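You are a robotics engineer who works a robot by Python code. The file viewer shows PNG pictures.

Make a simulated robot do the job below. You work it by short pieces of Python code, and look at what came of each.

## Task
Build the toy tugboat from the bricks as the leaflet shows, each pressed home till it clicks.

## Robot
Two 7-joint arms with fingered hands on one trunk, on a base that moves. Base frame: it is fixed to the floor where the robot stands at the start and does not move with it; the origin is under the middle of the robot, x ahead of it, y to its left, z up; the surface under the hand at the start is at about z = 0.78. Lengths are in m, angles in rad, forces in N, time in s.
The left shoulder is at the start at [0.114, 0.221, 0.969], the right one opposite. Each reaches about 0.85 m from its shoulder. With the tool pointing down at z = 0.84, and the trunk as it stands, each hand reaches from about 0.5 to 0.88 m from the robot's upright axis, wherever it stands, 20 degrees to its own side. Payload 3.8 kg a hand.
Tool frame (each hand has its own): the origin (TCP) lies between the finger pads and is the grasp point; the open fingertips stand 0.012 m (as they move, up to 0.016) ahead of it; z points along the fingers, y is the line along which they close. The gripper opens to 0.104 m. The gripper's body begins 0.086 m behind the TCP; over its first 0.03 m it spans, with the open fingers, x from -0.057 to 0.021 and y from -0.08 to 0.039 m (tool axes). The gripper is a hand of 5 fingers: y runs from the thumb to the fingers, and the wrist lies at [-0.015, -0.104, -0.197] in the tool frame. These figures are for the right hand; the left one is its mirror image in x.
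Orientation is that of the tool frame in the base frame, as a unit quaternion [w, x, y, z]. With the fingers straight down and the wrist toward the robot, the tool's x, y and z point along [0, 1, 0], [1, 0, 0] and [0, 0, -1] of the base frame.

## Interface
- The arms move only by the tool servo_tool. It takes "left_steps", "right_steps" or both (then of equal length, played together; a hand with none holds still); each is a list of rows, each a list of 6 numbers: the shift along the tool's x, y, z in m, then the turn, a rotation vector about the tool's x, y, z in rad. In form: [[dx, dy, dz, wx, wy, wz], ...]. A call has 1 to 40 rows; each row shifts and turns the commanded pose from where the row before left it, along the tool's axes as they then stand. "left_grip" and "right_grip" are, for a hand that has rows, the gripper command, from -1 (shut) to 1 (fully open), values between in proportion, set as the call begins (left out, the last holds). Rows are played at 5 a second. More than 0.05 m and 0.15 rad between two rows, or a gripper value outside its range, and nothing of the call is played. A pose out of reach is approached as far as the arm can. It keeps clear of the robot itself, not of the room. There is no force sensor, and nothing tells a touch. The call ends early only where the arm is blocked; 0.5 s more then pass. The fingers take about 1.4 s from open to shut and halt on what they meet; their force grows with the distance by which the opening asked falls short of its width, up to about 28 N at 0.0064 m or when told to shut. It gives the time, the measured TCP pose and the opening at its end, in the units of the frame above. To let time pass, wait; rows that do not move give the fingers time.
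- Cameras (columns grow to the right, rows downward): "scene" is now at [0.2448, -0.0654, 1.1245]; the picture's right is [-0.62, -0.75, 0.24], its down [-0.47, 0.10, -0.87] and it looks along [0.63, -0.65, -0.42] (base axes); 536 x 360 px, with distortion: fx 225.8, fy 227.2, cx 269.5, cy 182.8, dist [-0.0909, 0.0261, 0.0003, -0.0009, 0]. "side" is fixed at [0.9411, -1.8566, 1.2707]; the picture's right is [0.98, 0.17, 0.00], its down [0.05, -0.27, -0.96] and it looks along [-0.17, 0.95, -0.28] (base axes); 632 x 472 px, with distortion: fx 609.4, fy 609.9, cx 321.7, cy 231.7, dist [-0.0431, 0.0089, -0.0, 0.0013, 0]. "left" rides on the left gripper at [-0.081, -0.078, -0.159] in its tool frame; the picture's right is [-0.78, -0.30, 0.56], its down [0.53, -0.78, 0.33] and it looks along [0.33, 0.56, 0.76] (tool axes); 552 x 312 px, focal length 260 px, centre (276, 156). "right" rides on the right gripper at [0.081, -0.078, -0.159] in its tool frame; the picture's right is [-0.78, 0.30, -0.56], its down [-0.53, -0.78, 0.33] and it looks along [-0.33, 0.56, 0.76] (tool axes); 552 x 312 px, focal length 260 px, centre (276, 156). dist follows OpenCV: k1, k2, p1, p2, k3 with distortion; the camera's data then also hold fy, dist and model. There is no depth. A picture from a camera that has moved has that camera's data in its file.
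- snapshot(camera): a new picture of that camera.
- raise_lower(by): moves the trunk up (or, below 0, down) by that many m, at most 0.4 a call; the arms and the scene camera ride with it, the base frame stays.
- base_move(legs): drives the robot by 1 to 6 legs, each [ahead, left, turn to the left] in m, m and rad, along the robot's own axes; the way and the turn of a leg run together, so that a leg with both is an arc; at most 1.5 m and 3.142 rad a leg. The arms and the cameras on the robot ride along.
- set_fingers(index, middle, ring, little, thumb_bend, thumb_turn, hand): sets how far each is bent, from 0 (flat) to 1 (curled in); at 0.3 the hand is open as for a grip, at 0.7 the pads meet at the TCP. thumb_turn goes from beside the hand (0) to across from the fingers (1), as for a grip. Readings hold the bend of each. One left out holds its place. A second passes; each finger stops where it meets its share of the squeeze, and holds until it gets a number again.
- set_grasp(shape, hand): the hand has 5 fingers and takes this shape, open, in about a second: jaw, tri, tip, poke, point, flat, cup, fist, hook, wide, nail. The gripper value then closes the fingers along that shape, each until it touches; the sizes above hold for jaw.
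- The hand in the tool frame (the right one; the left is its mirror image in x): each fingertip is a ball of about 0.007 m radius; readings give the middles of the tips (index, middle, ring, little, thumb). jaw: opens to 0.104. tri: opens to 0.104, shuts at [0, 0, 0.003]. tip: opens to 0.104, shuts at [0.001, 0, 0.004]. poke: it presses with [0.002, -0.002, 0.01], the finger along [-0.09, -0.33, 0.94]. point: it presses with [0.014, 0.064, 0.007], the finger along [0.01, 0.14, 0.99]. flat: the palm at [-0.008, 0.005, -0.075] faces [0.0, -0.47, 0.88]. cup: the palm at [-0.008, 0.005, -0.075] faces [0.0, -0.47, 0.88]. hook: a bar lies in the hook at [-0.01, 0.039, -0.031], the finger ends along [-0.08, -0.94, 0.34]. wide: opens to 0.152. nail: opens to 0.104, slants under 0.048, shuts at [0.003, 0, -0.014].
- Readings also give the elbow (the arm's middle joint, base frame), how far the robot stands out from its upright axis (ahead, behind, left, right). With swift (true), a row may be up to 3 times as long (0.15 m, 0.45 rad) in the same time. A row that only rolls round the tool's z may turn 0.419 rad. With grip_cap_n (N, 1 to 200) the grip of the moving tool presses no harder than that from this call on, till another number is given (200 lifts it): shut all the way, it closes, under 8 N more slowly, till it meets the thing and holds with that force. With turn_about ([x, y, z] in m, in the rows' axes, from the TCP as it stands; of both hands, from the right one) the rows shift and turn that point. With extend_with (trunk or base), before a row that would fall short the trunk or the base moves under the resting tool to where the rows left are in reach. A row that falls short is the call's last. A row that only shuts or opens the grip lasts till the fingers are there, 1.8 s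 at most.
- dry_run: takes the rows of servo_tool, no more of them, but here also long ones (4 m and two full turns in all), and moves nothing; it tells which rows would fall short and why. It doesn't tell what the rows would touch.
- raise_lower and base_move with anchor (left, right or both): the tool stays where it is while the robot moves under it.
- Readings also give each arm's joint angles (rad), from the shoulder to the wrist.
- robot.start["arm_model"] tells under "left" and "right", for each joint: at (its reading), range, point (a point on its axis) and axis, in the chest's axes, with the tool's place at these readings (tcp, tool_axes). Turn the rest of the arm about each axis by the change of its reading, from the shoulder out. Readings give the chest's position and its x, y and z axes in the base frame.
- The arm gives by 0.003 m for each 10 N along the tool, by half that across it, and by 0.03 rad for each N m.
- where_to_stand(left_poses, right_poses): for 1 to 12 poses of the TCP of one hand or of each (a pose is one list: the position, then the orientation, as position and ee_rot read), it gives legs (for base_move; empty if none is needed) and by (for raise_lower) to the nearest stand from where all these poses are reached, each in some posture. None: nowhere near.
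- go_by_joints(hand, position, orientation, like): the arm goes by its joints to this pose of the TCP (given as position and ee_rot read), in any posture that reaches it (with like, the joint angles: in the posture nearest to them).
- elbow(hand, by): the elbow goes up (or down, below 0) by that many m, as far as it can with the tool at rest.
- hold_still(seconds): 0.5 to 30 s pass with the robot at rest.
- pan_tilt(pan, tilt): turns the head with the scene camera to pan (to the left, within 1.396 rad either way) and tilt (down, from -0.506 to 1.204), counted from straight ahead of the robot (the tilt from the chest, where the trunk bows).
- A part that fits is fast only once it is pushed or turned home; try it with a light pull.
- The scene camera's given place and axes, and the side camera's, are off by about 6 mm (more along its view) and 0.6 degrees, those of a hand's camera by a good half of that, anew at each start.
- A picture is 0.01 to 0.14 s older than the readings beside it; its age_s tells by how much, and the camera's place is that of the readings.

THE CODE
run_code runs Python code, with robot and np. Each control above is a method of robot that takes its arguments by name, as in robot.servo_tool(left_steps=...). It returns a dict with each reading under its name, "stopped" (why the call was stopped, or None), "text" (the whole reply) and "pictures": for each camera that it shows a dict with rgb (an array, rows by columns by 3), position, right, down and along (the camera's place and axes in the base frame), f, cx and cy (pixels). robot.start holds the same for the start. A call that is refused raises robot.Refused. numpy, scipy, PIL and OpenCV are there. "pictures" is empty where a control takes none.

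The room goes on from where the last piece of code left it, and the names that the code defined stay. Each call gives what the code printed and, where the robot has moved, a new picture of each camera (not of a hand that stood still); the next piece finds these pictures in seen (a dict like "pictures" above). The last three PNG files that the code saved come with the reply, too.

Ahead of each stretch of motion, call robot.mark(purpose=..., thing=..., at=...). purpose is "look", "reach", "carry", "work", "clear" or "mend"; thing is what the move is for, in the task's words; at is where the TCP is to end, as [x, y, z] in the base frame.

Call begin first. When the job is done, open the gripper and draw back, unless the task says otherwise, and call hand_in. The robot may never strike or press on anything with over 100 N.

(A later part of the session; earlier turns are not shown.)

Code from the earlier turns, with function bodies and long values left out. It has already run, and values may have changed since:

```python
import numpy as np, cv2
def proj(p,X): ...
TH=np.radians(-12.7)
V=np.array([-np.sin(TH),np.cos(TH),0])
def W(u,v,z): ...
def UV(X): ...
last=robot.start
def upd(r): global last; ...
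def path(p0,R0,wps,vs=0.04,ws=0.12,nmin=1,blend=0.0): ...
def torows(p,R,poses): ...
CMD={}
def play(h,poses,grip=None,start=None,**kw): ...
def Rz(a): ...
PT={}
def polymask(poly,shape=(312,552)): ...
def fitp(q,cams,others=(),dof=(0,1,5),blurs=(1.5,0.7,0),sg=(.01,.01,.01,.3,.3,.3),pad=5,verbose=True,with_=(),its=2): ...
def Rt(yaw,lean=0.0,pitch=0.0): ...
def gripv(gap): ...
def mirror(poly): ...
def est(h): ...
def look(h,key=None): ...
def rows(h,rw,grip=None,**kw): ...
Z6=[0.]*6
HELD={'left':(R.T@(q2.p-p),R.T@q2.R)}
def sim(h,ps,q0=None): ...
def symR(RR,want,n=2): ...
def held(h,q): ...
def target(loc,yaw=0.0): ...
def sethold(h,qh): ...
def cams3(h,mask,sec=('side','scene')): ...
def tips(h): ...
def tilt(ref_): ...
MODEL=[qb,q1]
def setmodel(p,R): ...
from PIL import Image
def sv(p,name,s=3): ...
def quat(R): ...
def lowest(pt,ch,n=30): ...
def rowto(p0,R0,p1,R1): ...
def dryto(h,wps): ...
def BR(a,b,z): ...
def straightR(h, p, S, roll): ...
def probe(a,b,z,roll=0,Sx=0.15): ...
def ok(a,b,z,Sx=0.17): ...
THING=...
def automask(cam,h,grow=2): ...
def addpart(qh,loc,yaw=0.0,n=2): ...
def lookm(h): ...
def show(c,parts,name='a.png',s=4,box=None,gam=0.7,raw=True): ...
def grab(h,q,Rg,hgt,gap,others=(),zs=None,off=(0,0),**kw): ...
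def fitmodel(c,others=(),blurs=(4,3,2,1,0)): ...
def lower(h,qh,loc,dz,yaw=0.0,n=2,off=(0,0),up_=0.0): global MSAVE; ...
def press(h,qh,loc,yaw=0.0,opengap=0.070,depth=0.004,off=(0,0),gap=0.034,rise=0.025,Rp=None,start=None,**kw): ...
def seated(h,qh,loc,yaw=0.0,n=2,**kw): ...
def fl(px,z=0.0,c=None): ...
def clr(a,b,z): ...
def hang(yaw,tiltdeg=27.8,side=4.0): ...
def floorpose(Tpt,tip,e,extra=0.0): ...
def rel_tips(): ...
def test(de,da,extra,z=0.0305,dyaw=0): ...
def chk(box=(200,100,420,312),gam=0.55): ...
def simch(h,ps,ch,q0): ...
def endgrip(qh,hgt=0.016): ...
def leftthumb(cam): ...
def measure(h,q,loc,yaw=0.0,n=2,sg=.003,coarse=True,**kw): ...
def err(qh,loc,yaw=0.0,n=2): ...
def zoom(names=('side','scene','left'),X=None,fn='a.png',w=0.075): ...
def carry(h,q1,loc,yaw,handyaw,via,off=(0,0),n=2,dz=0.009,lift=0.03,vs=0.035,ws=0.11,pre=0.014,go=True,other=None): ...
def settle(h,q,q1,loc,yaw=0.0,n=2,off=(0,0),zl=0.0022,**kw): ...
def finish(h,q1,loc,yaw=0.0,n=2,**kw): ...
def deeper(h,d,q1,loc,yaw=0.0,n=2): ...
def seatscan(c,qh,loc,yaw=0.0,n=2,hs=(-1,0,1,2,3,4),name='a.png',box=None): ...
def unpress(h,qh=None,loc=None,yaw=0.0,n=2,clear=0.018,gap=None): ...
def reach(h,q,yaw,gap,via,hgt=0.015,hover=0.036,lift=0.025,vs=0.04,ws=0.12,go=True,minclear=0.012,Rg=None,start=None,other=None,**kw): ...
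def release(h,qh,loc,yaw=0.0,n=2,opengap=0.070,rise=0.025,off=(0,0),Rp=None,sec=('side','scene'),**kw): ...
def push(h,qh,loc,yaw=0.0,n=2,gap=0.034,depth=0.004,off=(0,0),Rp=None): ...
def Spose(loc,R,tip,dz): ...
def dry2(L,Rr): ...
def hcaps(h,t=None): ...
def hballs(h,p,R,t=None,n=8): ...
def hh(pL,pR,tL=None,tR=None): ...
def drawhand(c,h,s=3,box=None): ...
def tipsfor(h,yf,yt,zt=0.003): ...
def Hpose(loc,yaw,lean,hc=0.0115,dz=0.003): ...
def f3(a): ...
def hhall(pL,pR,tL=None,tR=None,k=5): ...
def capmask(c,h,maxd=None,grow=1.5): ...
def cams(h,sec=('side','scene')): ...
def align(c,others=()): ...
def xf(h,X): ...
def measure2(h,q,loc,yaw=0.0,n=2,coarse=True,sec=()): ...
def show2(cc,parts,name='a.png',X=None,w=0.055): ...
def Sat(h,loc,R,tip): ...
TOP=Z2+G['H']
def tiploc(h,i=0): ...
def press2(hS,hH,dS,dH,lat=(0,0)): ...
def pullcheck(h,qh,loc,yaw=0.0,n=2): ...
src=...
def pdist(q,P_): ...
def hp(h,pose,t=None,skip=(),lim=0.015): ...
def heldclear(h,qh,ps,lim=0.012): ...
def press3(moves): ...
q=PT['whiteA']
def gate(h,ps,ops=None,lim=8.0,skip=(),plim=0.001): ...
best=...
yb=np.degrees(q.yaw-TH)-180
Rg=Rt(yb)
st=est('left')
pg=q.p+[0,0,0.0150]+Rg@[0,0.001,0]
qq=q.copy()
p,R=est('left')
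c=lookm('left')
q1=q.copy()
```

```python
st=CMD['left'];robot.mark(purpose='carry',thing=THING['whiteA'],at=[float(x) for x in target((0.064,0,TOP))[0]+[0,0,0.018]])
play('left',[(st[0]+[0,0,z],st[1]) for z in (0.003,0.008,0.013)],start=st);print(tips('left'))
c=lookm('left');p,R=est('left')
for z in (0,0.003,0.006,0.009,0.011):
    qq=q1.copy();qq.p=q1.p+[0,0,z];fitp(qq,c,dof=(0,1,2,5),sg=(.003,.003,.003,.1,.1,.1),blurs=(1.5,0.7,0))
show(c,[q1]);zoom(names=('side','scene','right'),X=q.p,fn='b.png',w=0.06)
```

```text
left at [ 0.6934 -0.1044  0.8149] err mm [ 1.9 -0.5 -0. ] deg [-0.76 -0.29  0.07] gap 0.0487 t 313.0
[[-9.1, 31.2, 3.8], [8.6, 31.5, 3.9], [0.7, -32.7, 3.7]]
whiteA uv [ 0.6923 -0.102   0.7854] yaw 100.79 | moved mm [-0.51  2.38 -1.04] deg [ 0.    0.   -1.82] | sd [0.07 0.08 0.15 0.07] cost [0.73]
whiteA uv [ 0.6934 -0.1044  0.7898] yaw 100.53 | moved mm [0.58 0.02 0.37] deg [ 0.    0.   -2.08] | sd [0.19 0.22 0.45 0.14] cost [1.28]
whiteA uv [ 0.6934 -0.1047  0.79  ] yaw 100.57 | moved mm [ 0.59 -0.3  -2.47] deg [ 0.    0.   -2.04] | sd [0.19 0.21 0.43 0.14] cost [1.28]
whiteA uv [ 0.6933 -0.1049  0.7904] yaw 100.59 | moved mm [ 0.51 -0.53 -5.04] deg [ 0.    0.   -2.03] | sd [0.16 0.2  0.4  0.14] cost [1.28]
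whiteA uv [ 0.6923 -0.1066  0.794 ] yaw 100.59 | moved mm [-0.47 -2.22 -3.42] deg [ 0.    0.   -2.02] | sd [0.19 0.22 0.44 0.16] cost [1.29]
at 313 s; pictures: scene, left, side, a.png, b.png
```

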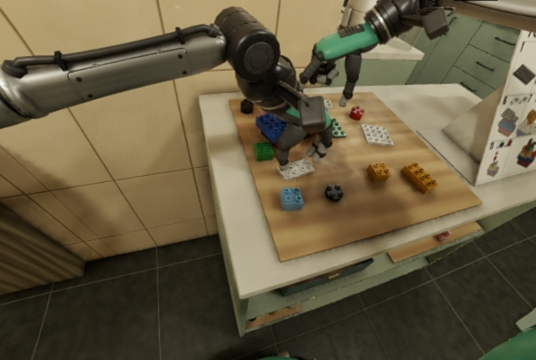

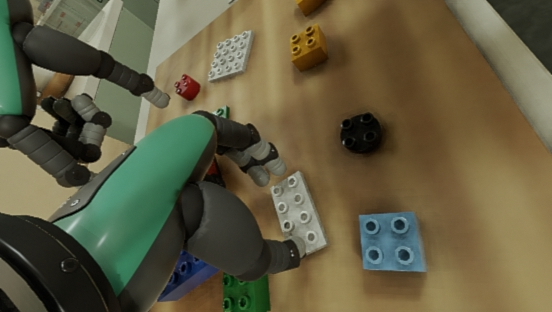

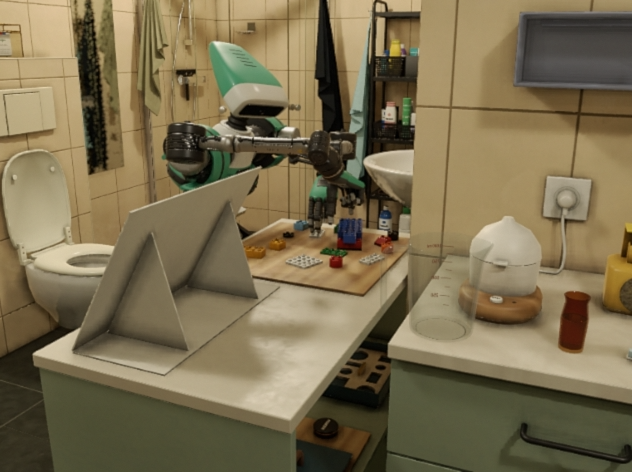

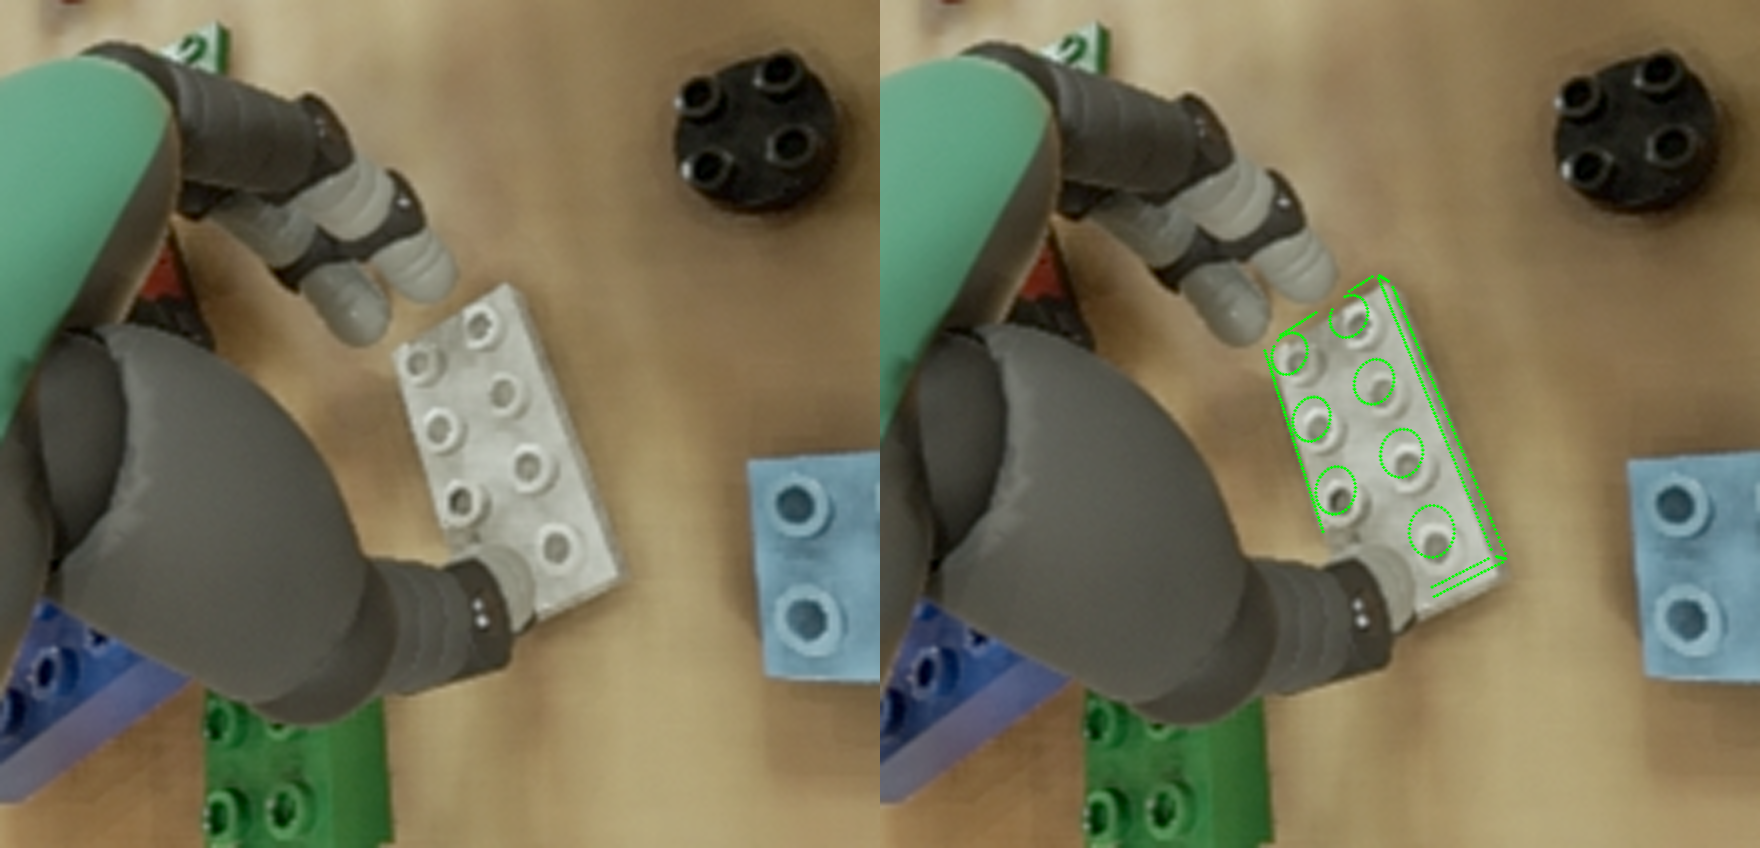

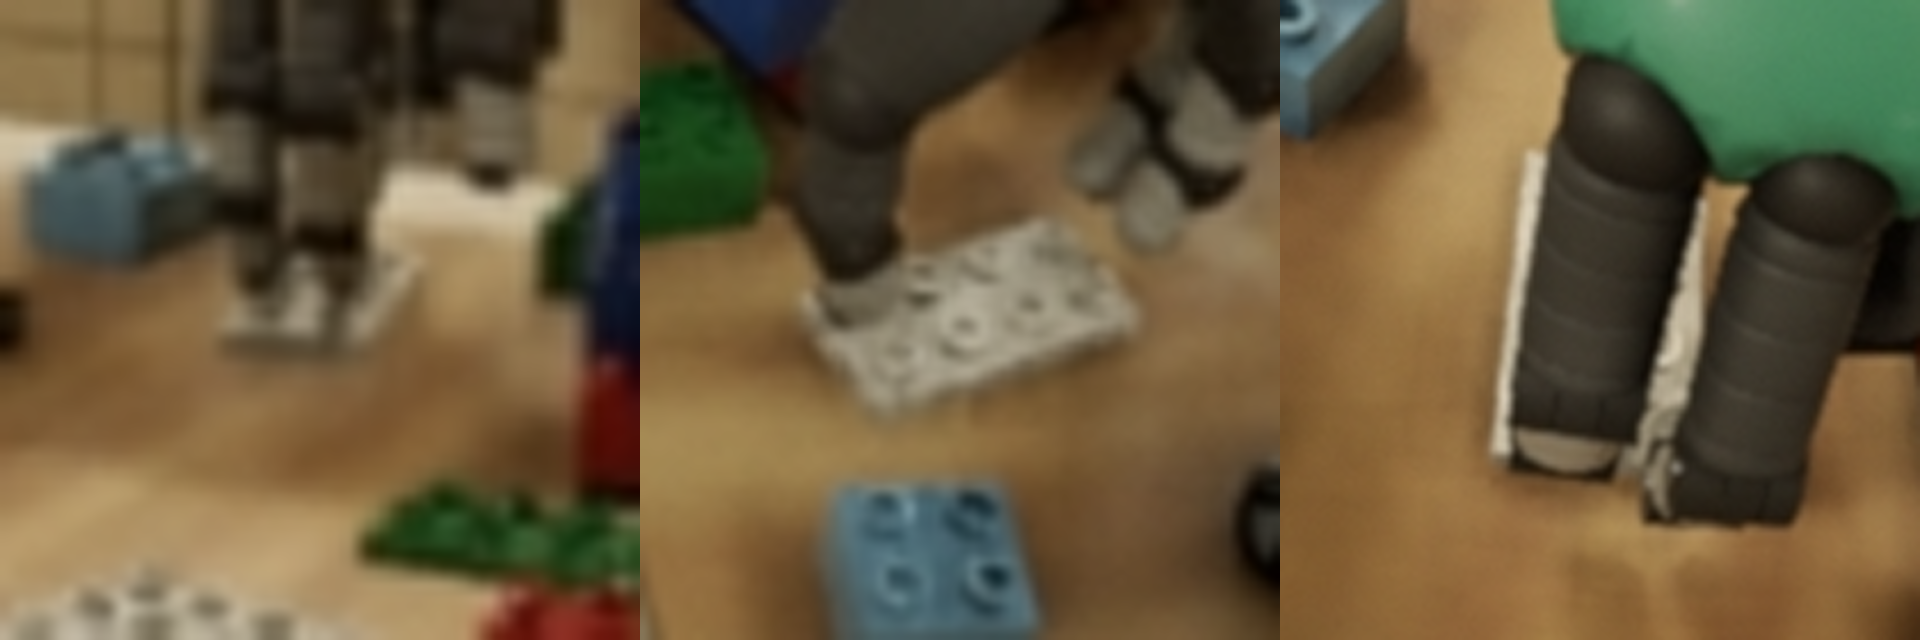

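```python
qq=q1.copy();qq.p=np.r_[W(0.6923,-0.102,0)[:2],0.7864];qq.R=Rz(TH+np.radians(100.8));fitp(qq,c,blurs=(1,0));q.p,q.R=qq.p,qq.R
yb=np.degrees(q.yaw-TH)-90;Rg=Rt(yb);st=est('left');my=np.degrees(MODEL[0].yaw-TH)
ph=q.p+[0,0,0.058]
lp=path(*st,[(np.r_[st[0][:2],0.838]+W(-0.004,0,0),Rt(-60)),(ph,Rg)],vs=0.02,ws=0.14)
RW=(W(0.835,-0.225,0.885),Rt(my-90));rp=path(*est('right'),[RW],vs=0.02,ws=0.11)
gate('left',lp,rp,skip=('whiteA',));print(sim('left',lp)[1].round(2),sim('right',rp)[1].round(2))
robot.mark(purpose='mend',thing=THING['whiteA'],at=[float(x) for x in q.p+[0,0,0.005]])
r=upd(robot.set_grasp(shape='nail',hand='left'));print(np.round(np.array(last['left_fingertips'])*1e3,1).tolist())
def go2(d,grips={},**kw):
    a={h+'_steps':torows(*st_,ps) for h,(st_,ps) in d.items()};n=max(len(v) for v in a.values());a={k:v+[[0.]*6]*(n-len(v)) for k,v in a.items()}
    t=robot.dry_run(**a)['text'].split('\n')[0]
    if 'every row' not in t: raise RuntimeError('NOT MOVED '+t)
    a.update({h+'_grip':gripv(g) for h,g in grips.items()});r=upd(robot.servo_tool(**a,**kw))
    for h,(st_,ps) in d.items():
        CMD[h]=ps[-1];p1=est(h)[0];print(h,UV(p1),'err',np.round(UV(p1-ps[-1][0])*1e3,1),tips(h),last[h+'_finger_gap'],'t',r['clock'])
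go2({'left':(st,lp),'right':(est('right'),rp)},{'left':0.042,'right':0.034})
print(np.round(np.array(last['left_fingertips'])*1e3,1).tolist(),last['left_bend'])
c=lookm('left');fitp(q,c,blurs=(2,1,0));show(c,[q]);zoom(names=('side','scene','right'),X=est('left')[0]+[0,0,0.01],fn='b.png',w=0.08)
```

```text
whiteA uv [ 0.6916 -0.1015  0.7864] yaw 100.86 | moved mm [-0.67  0.46  0.  ] deg [0.   0.   0.06] | sd [0.02 0.02 0.05] cost [0.71]
hands min 40.6 hits []
[ 2.18 -0.21 -1.59  1.43  1.19 -1.7   1.8 ] [-0.27  2.14  0.64  1.63  1.98 -0.83  0.06]
[[-1.0, 57.4, 2.2], [9.2, -3.5, -45.1], [25.3, -6.8, -54.6], [36.1, -8.9, -61.8], [0.6, -58.8, 1.7]]
left [ 0.691  -0.1031  0.8423] err [-0.7 -1.6 -2.1] [[-0.7, 27.9, -13.7], [8.9, -4.6, -47.2], [-0.7, -29.1, -14.5]] 0.0419 t 317.6
right [ 0.833  -0.2247  0.8844] err [-2.   0.3 -0.6] [[9.1, 23.7, 4.5], [-9.3, 24.4, 3.4], [-0.1, -24.8, 2.3]] 0.0333 t 317.6
[[-0.7, 27.9, -13.7], [8.9, -4.6, -47.2], [25.3, -6.8, -54.6], [36.1, -8.9, -61.8], [-0.7, -29.1, -14.5]] [0.63, 0.93, 0.95, 0.96, 0.42, 1.0]
whiteA uv [ 0.6901 -0.1023  0.7864] yaw 101.17 | moved mm [-1.53 -0.73  0.  ] deg [0.  0.  0.3] | sd [0.02 0.02 0.04] cost [0.76]
at 318 s; pictures: scene, right, left, side, a.png, b.png
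```

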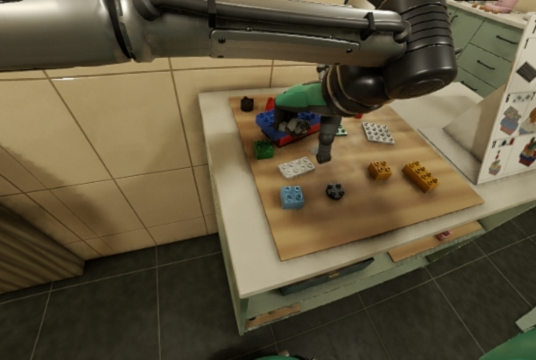

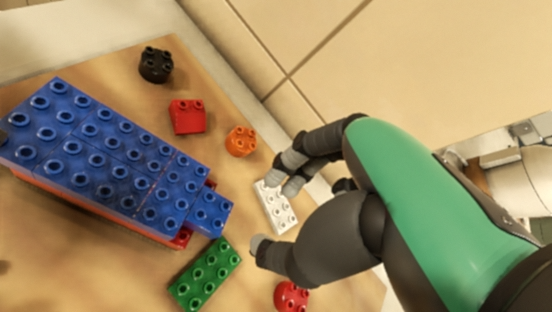

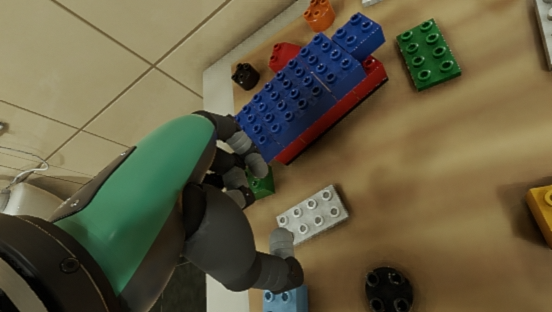

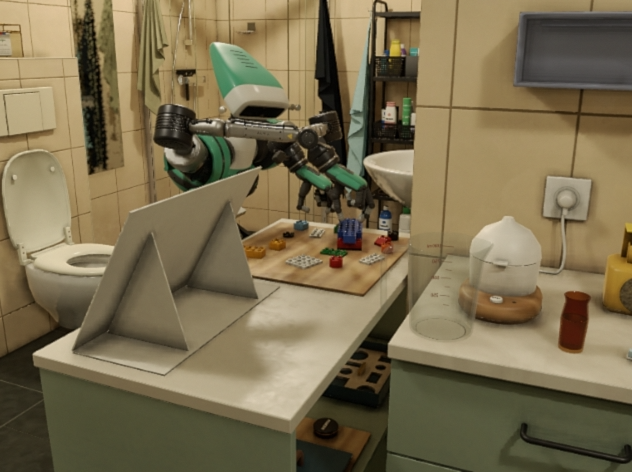

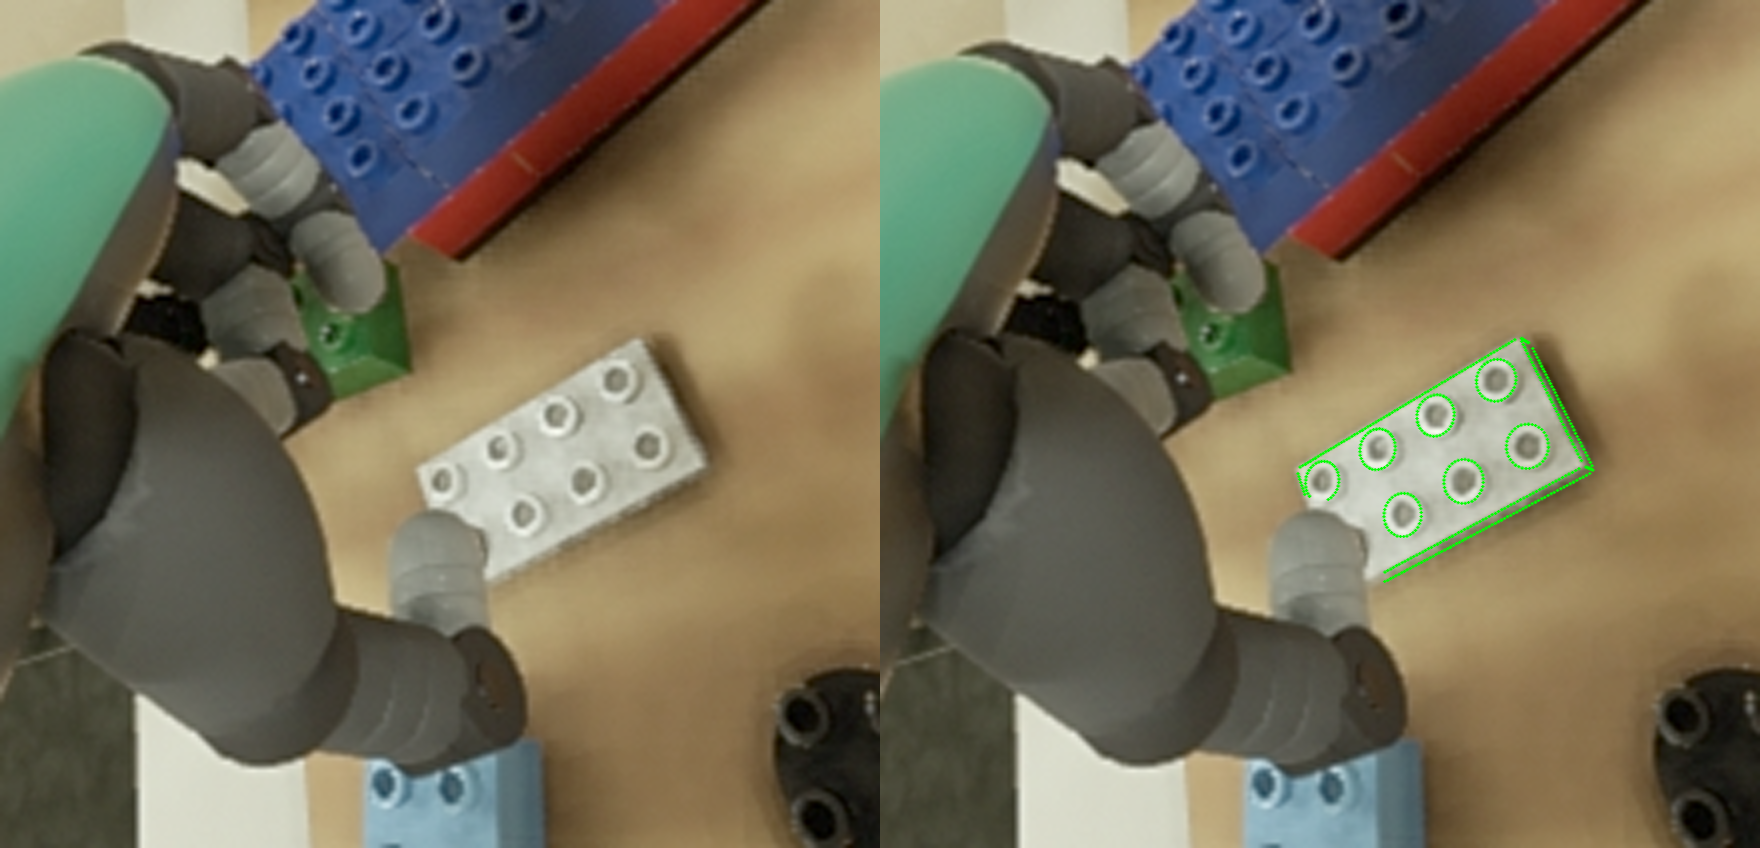

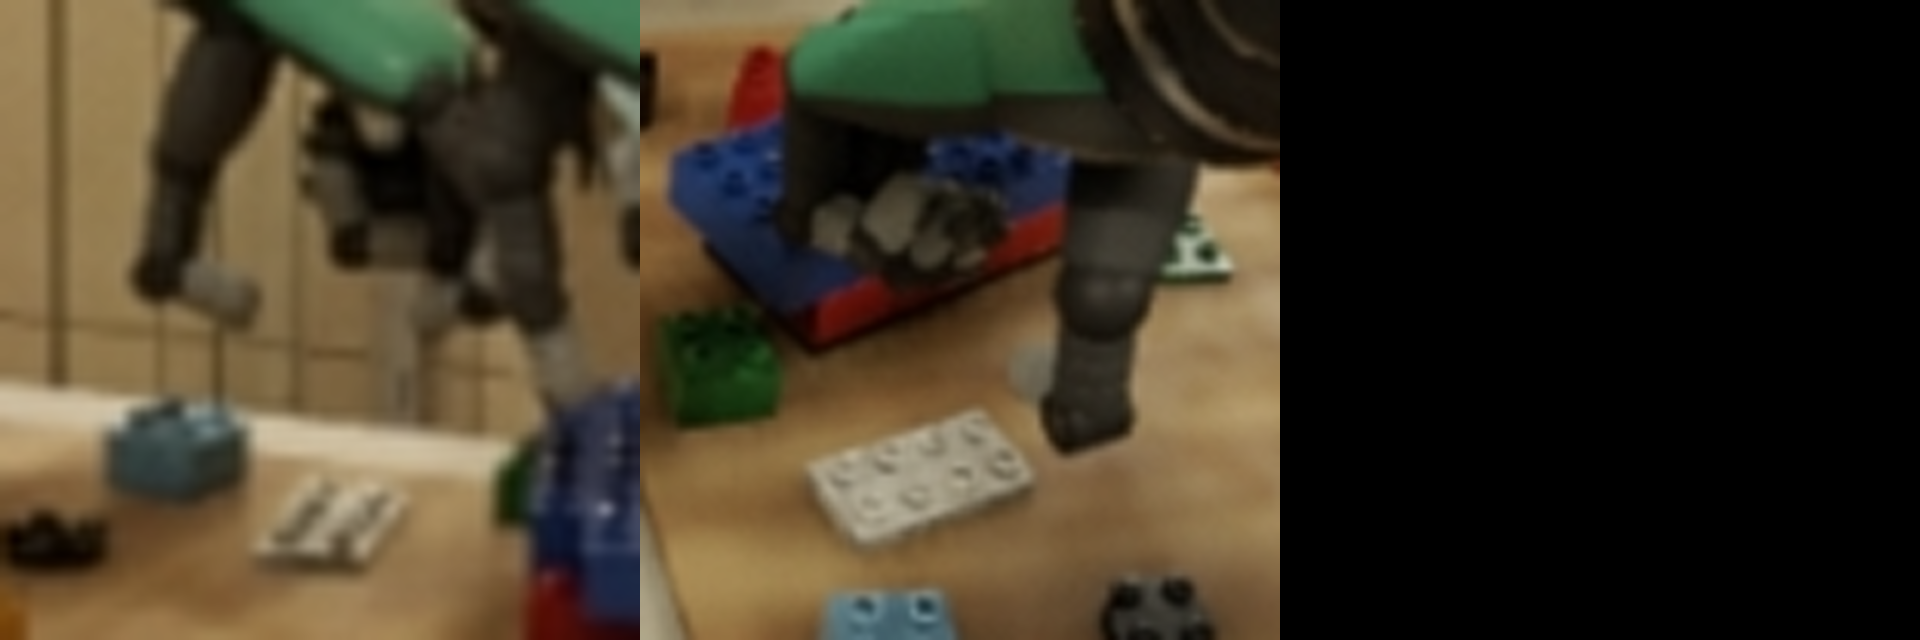

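```python
def toolpt(c,h,px,x0):
    p,R=est(h);d=np.array(c['along'])+np.array(c['right'])*(px[0]-c['cx'])/c['f']+np.array(c['down'])*(px[1]-c['cy'])/c['f'];o=R.T@(np.array(c['position'])-p);d=R.T@d
    return np.round((o+d*(x0-o[0])/d[0])*1e3,1)
for nm,(X,Y),x0 in (('i tip',(345,275),-0.0007),('i dip',(303,205),-0.002),('i pip',(232,120),-0.005),('t tip',(437,555),-0.0007),('t ip',(455,705),-0.001),('t mcp',(275,685),-0.002)):
    print(nm,toolpt(c,'left',(172+X/4-0.4,100+Y/4-0.4),x0))
cs=look('side');Image.fromarray(cv2.resize(cs['raw'][165:235,285:365],None,fx=12,fy=12,interpolation=cv2.INTER_CUBIC)).save('a.png')
p,R=est('left');print(proj(cs,p+R@np.array(last['left_fingertips'][0]))[0],proj(cs,p+R@np.array(last['left_fingertips'][4]))[0])
print(UV(PT['lblue'].p),np.degrees(PT['lblue'].yaw-TH),UV(PT['bplate'].p),UV(PT['green2'].p))
```

```text
i tip [ -0.7  27.7 -15. ]
i dip [ -2.   39.8 -24.6]
i pip [ -5.   48.1 -44.8]
t tip [ -0.7 -28.2 -14.2]
t ip [ -1.  -51.6 -23.1]
t mcp [ -2.  -49.3 -62. ]
[326.8179 211.7528] [306.5693 210.1743]
[ 0.6259 -0.0655  0.787 ] -10.420990179932607 [ 0.6248 -0.149   0.787 ] [ 0.7434 -0.0516  0.787 ]
at 318 s; pictures: a.png
```

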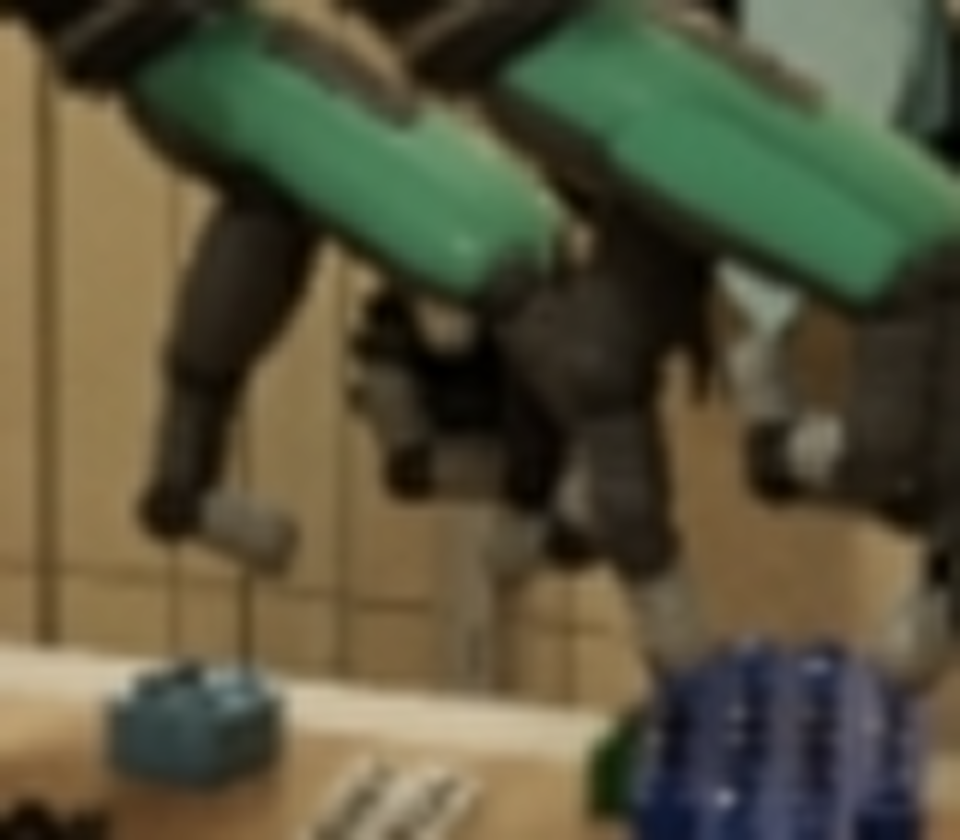

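```python
src=src.replace("    S+=[(t[4],t[4]+(mid-t[4])*0.3,0.008)","""    if t[4][2]<-0.008 and t[4][1]>-0.04:
        mid=t[4]+[0,-0.0228,-0.009];m2=np.array([0.002,-0.035+0.5*t[4][1],-0.062])
        S[0]=(t[0],t[0]+[0.001,0.012,-0.0102],0.0075);S[1]=(S[0][1],np.array([0.005,0.034+0.5*t[0][1],-0.045]),0.0085);S[2]=(S[1][1],S[2][1],0.0095)
    S+=[(t[4],t[4]+(mid-t[4])*0.3,0.008)""");exec(src)
_automask0=automask
def automask(cam,h,grow=2):
    t=np.array(last[h+'_fingertips'])
    if not (t[4][2]<-0.008 and t[4][1]>-0.04): return _automask0(cam,h,grow)
    p,R=est(h);m=np.zeros(cam['rgb'].shape[:2],np.uint8);o=np.array(cam['position'])
    for k,(a,b,r_) in enumerate(hcaps(h)):
        if k in (0,1,2,4,5,16,17,18,19):
            for s_ in np.linspace(0,1,12):
                X=p+R@(a+(b-a)*s_);d=(X-o)@cam['along'];uv=proj(cam,X)[0];cv2.circle(m,(int(uv[0]*8),int(uv[1]*8)),int(8*(r_/d*cam['f']+grow-0.5)),1,-1,cv2.LINE_8,3)
    body=[(551,240),(440,150),(365,110),(345,116),(340,150),(338,172),(345,190),(322,200),(303,220),(296,245),(296,262),(300,285),(310,297),(345,285),(372,268),(400,311),(551,311)]
    return m.astype(bool)|polymask(body if h=='right' else mirror(body))
yb=np.degrees(q.yaw-TH)-90;Rg=Rt(yb);st=est('left');pg=q.p+[0,0,-0.005]+Rg@[0.0007,-0.0005,0]
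ps=path(*st,[(np.r_[pg[:2],pg[2]+0.5*(st[0][2]-pg[2])],Rg),(pg+[0,0,0.003],Rg)],vs=0.013,nmin=4)+[(pg,Rg)]
print(hp('left',ps[-1],skip=('whiteA',)))
gate('left',ps,skip=('whiteA',));play('left',ps,start=st)
c=lookm('left');qq=q.copy();fitp(qq,c,blurs=(1.5,0.7,0),dof=(0,1,2,5),sg=(.01,.01,.002,.3,.3,.3));p,R=est('left');print('in tool',np.round(R.T@(qq.p-p)*1e3,1),tips('left'))
show(c,[qq]);zoom(names=('side','scene'),X=q.p+[0,0,0.01],fn='b.png',w=0.07)
```

```text
[('blueB', 5.9, 2), ('blueC', 9.4, 2), ('redB', 8.5, 2), ('bplate', 11.2, 18)]
hands min 72.7 hits []
left at [ 0.6912 -0.1005  0.783 ] err mm [1.7 1.2 1.6] deg [ 0.16  0.03 -0.41] gap 0.0419 t 319.3
whiteA uv [ 0.6906 -0.103   0.7856] yaw 100.63 | moved mm [ 0.53 -0.72 -0.84] deg [ 0.    0.   -0.53] | sd [0.09 0.08 0.16 0.07] cost [0.93]
in tool [-0.6  1.1 -2.8] [[-0.7, 27.9, -13.7], [8.9, -4.6, -47.2], [-0.7, -29.1, -14.5]]
at 319 s; pictures: scene, left, side, a.png, b.png
```

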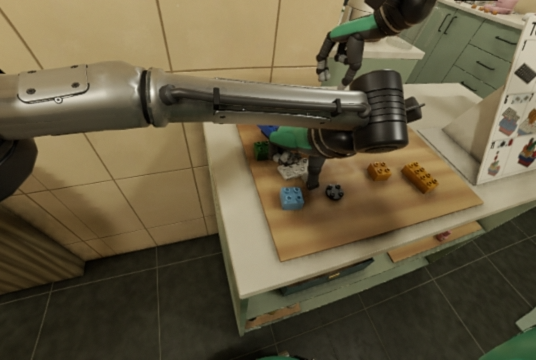

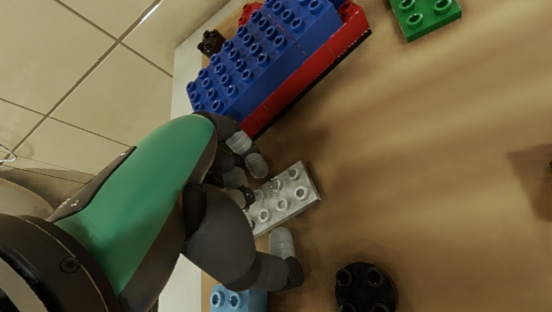

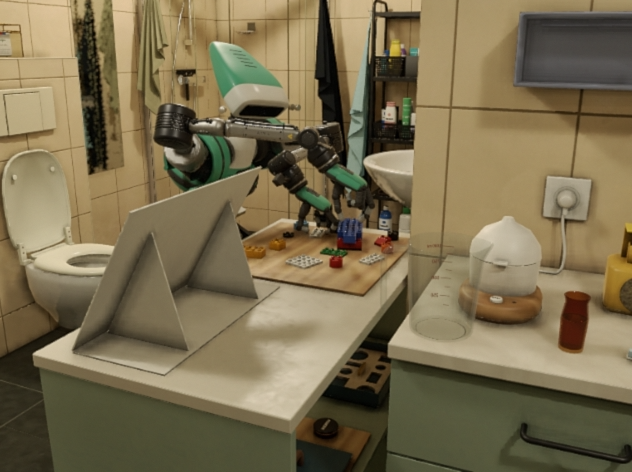

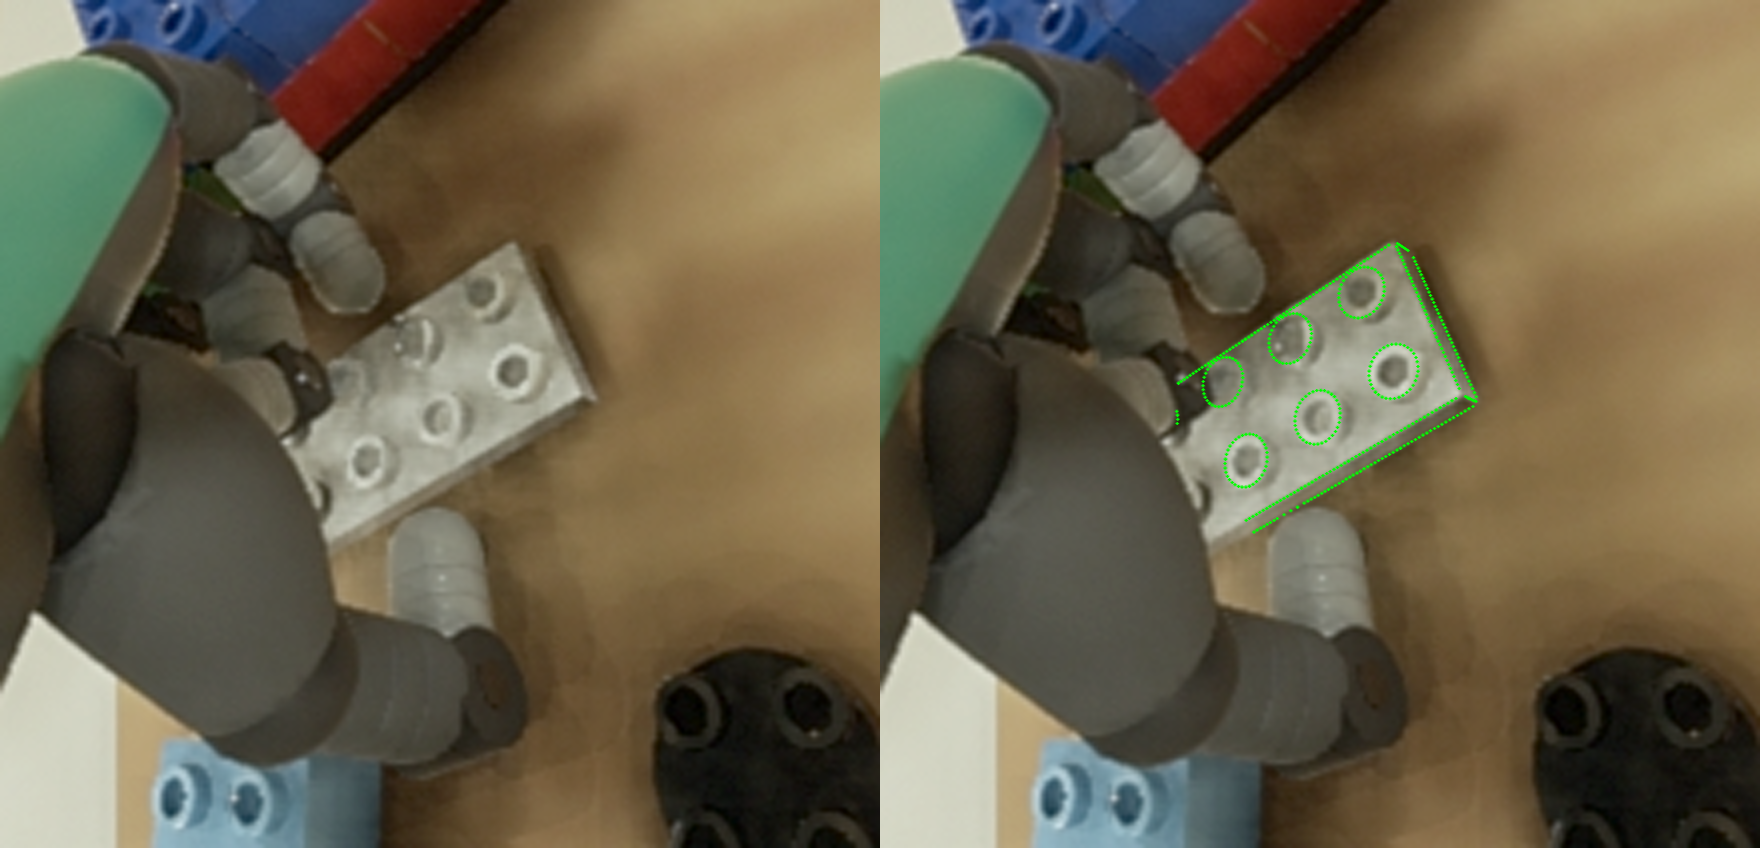

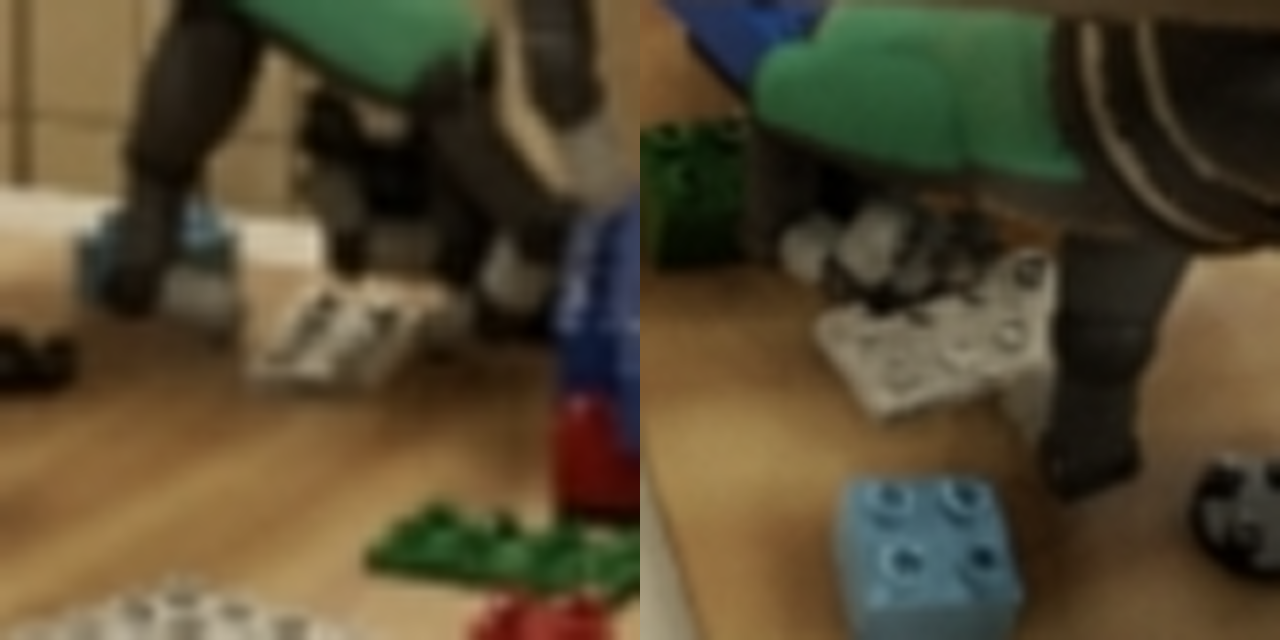

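```python
q.p=qq.p.copy();q.R=qq.R.copy();st=CMD['left'];pg=st[0]+Rg@[0.0001,0.0014,0.0038]
play('left',[((st[0]+pg)/2,Rg),(pg,Rg)],start=st);print('lag',np.round((est('left')[0]-pg)*1e3,1),tips('left'))
rows('left',[Z6],-1,grip_cap_n=5);print(tips('left'),last['left_bend'])
c=lookm('left');q1=q.copy();fitp(q1,c,dof=range(6),sg=(.003,.003,.002,.1,.1,.1),blurs=(2.5,1.5,0.7,0),its=3);sethold('left',q1);print('held',np.round(HELD['left'][0]*1e3,1));show(c,[q1]);zoom(names=('side','scene'),X=q.p+[0,0,0.01],fn='b.png',w=0.07)
```

```text
left at [ 0.6922 -0.1013  0.781 ] err mm [1.4 0.  3.4] deg [ 0.25 -0.03 -0.41] gap 0.0419 t 320.2
lag [-0.3 -0.5  4.1] [[-0.7, 27.9, -13.7], [8.9, -4.6, -47.2], [-0.7, -29.1, -14.5]]
left at [ 0.692  -0.1025  0.7813] gap 0.0311 t 321.0
[[-3.5, 21.2, -13.4], [8.9, -4.6, -47.2], [0.0, -23.8, -14.6]] [0.71, 0.93, 0.95, 0.96, 0.48, 1.0]
whiteA uv [ 0.6927 -0.1023  0.7857] yaw 100.55 | moved mm [2.06 0.71 0.17] deg [-0.96  0.51 -0.08] | sd [0.13 0.1  0.17 0.18 0.2  0.11] cost [0.87]
held [ 0.2 -0.3 -5.3]
at 321 s; pictures: scene, left, side, a.png, b.png
```

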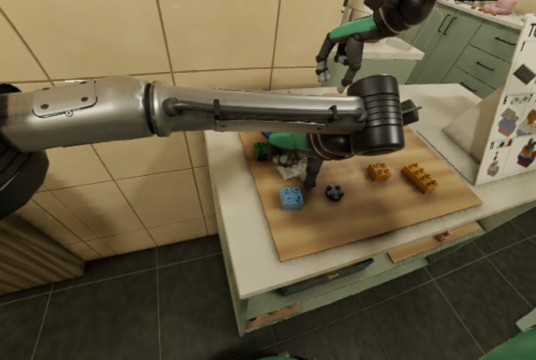

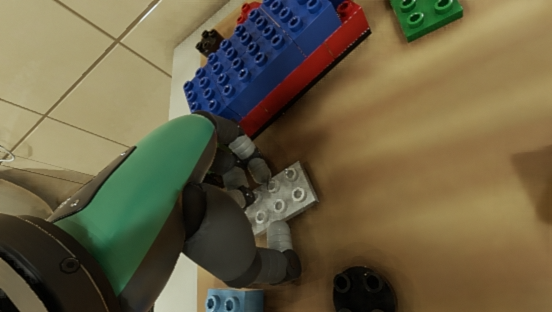

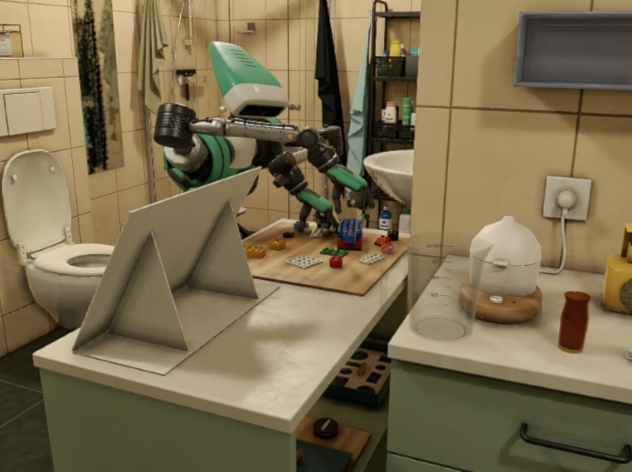

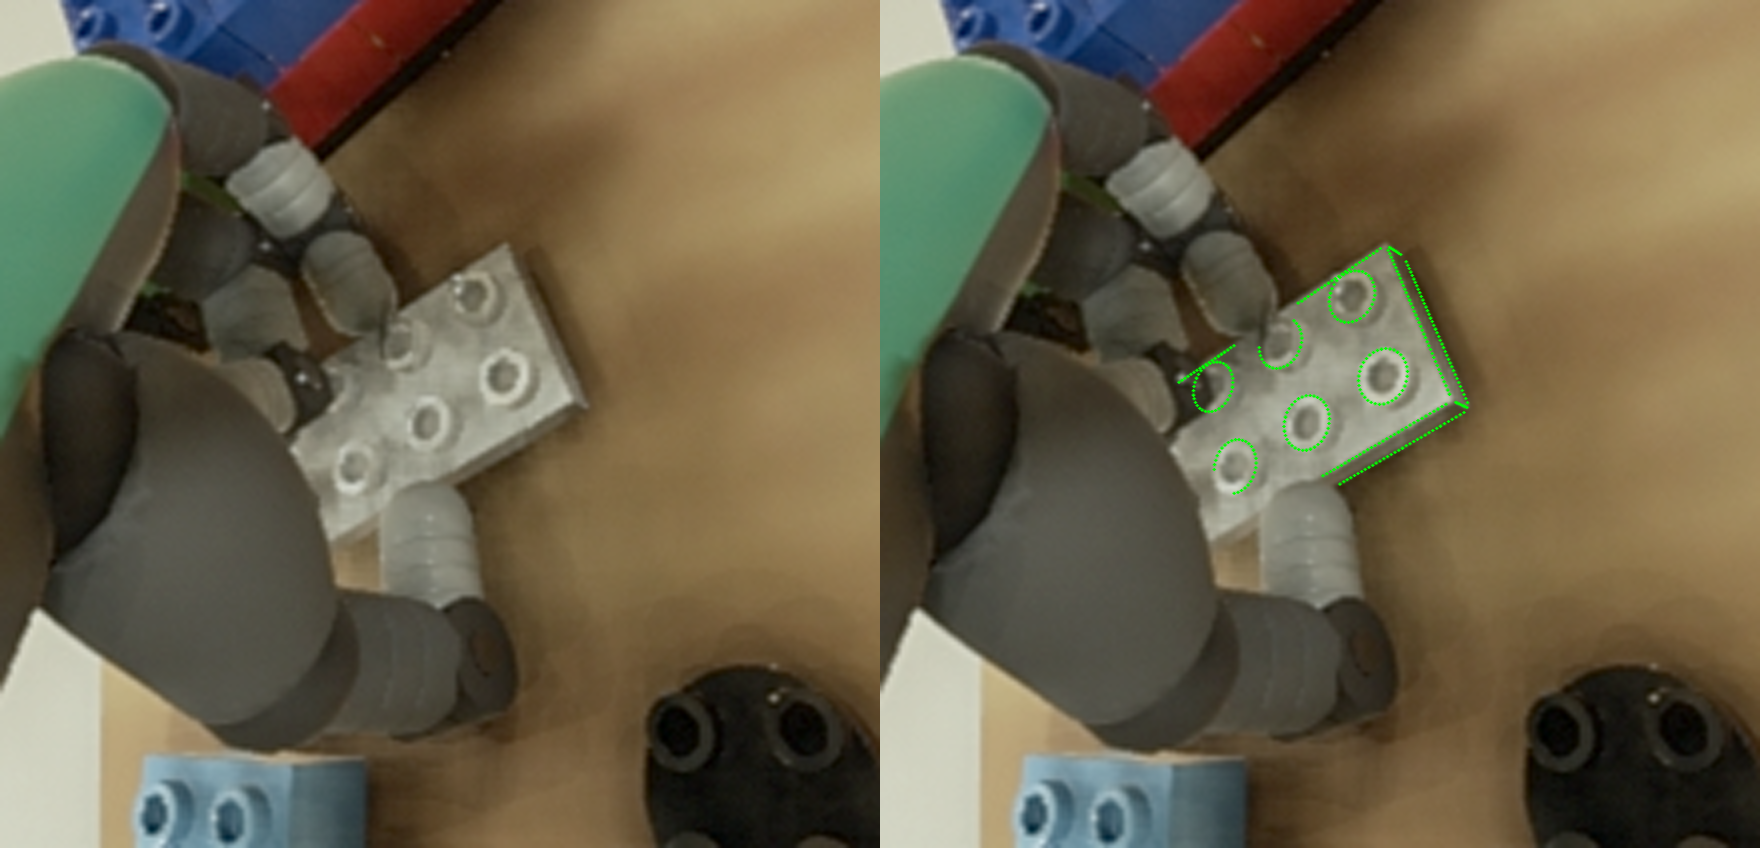

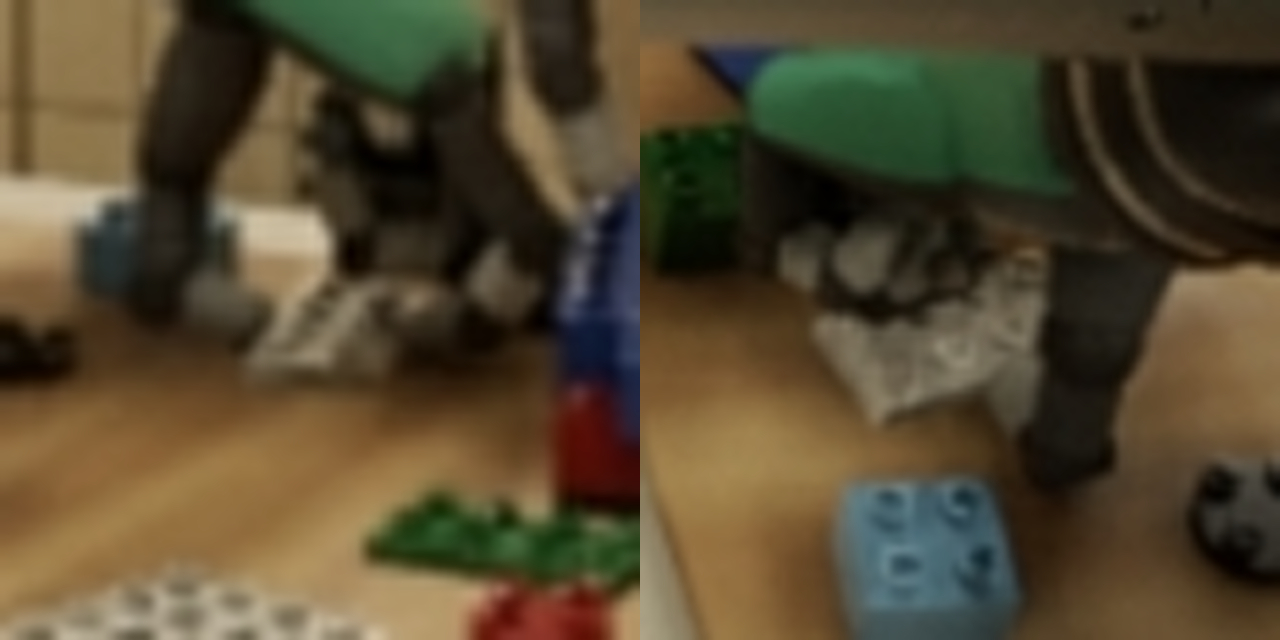

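```python
rows('left',[Z6,Z6,Z6,Z6]);print(tips('left'),last['left_bend'])
c=lookm('left');fitp(q1,c,dof=range(6),sg=(.003,.003,.002,.1,.1,.1),blurs=(2.5,1.5,0.7,0),its=3);sethold('left',q1);print('held',np.round(HELD['left'][0]*1e3,1));show(c,[q1],'b.png')
st=CMD['left'];robot.mark(purpose='carry',thing=THING['whiteA'],at=[float(x) for x in target((0.064,0,TOP))[0]])
play('left',[(st[0]+[0,0,z],st[1]) for z in (0.008,0.016)],start=st);print(tips('left'))
c=lookm('left');qq=held('left',q);fitp(qq,c,dof=range(6),sg=(.003,.003,.002,.1,.1,.1),blurs=(2.5,1.5,0.7,0),its=3);show(c,[qq])
```

```text
left at [ 0.6923 -0.1022  0.7803] gap 0.0274 t 322.1
[[-2.0, 19.6, -13.4], [8.9, -2.7, -56.4], [-2.2, -22.5, -14.8]] [0.71, 0.99, 1.0, 1.0, 0.5, 1.0]
whiteA uv [ 0.6917 -0.1023  0.787 ] yaw 100.75 | moved mm [-0.96 -0.    1.24] deg [ 0.46 -0.25  0.2 ] | sd [0.1  0.09 0.14 0.17 0.17 0.1 ] cost [0.77]
held [-0.3 -0.6 -6.3]
left at [ 0.6919 -0.1     0.7957] err mm [1.1 1.3 2.1] deg [ 0.1  -0.06 -0.41] gap 0.0269 t 322.9
[[-2.0, 19.6, -13.4], [9.0, -2.2, -56.9], [-2.2, -22.5, -14.8]]
whiteA uv [ 0.6909 -0.1018  0.8029] yaw 101.46 | moved mm [ 0.03  0.33 -0.26] deg [4.79 0.88 0.67] | sd [0.11 0.1  0.16 0.19 0.19 0.11] cost [0.78]
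at 323 s; pictures: scene, left, side, b.png, a.png
```

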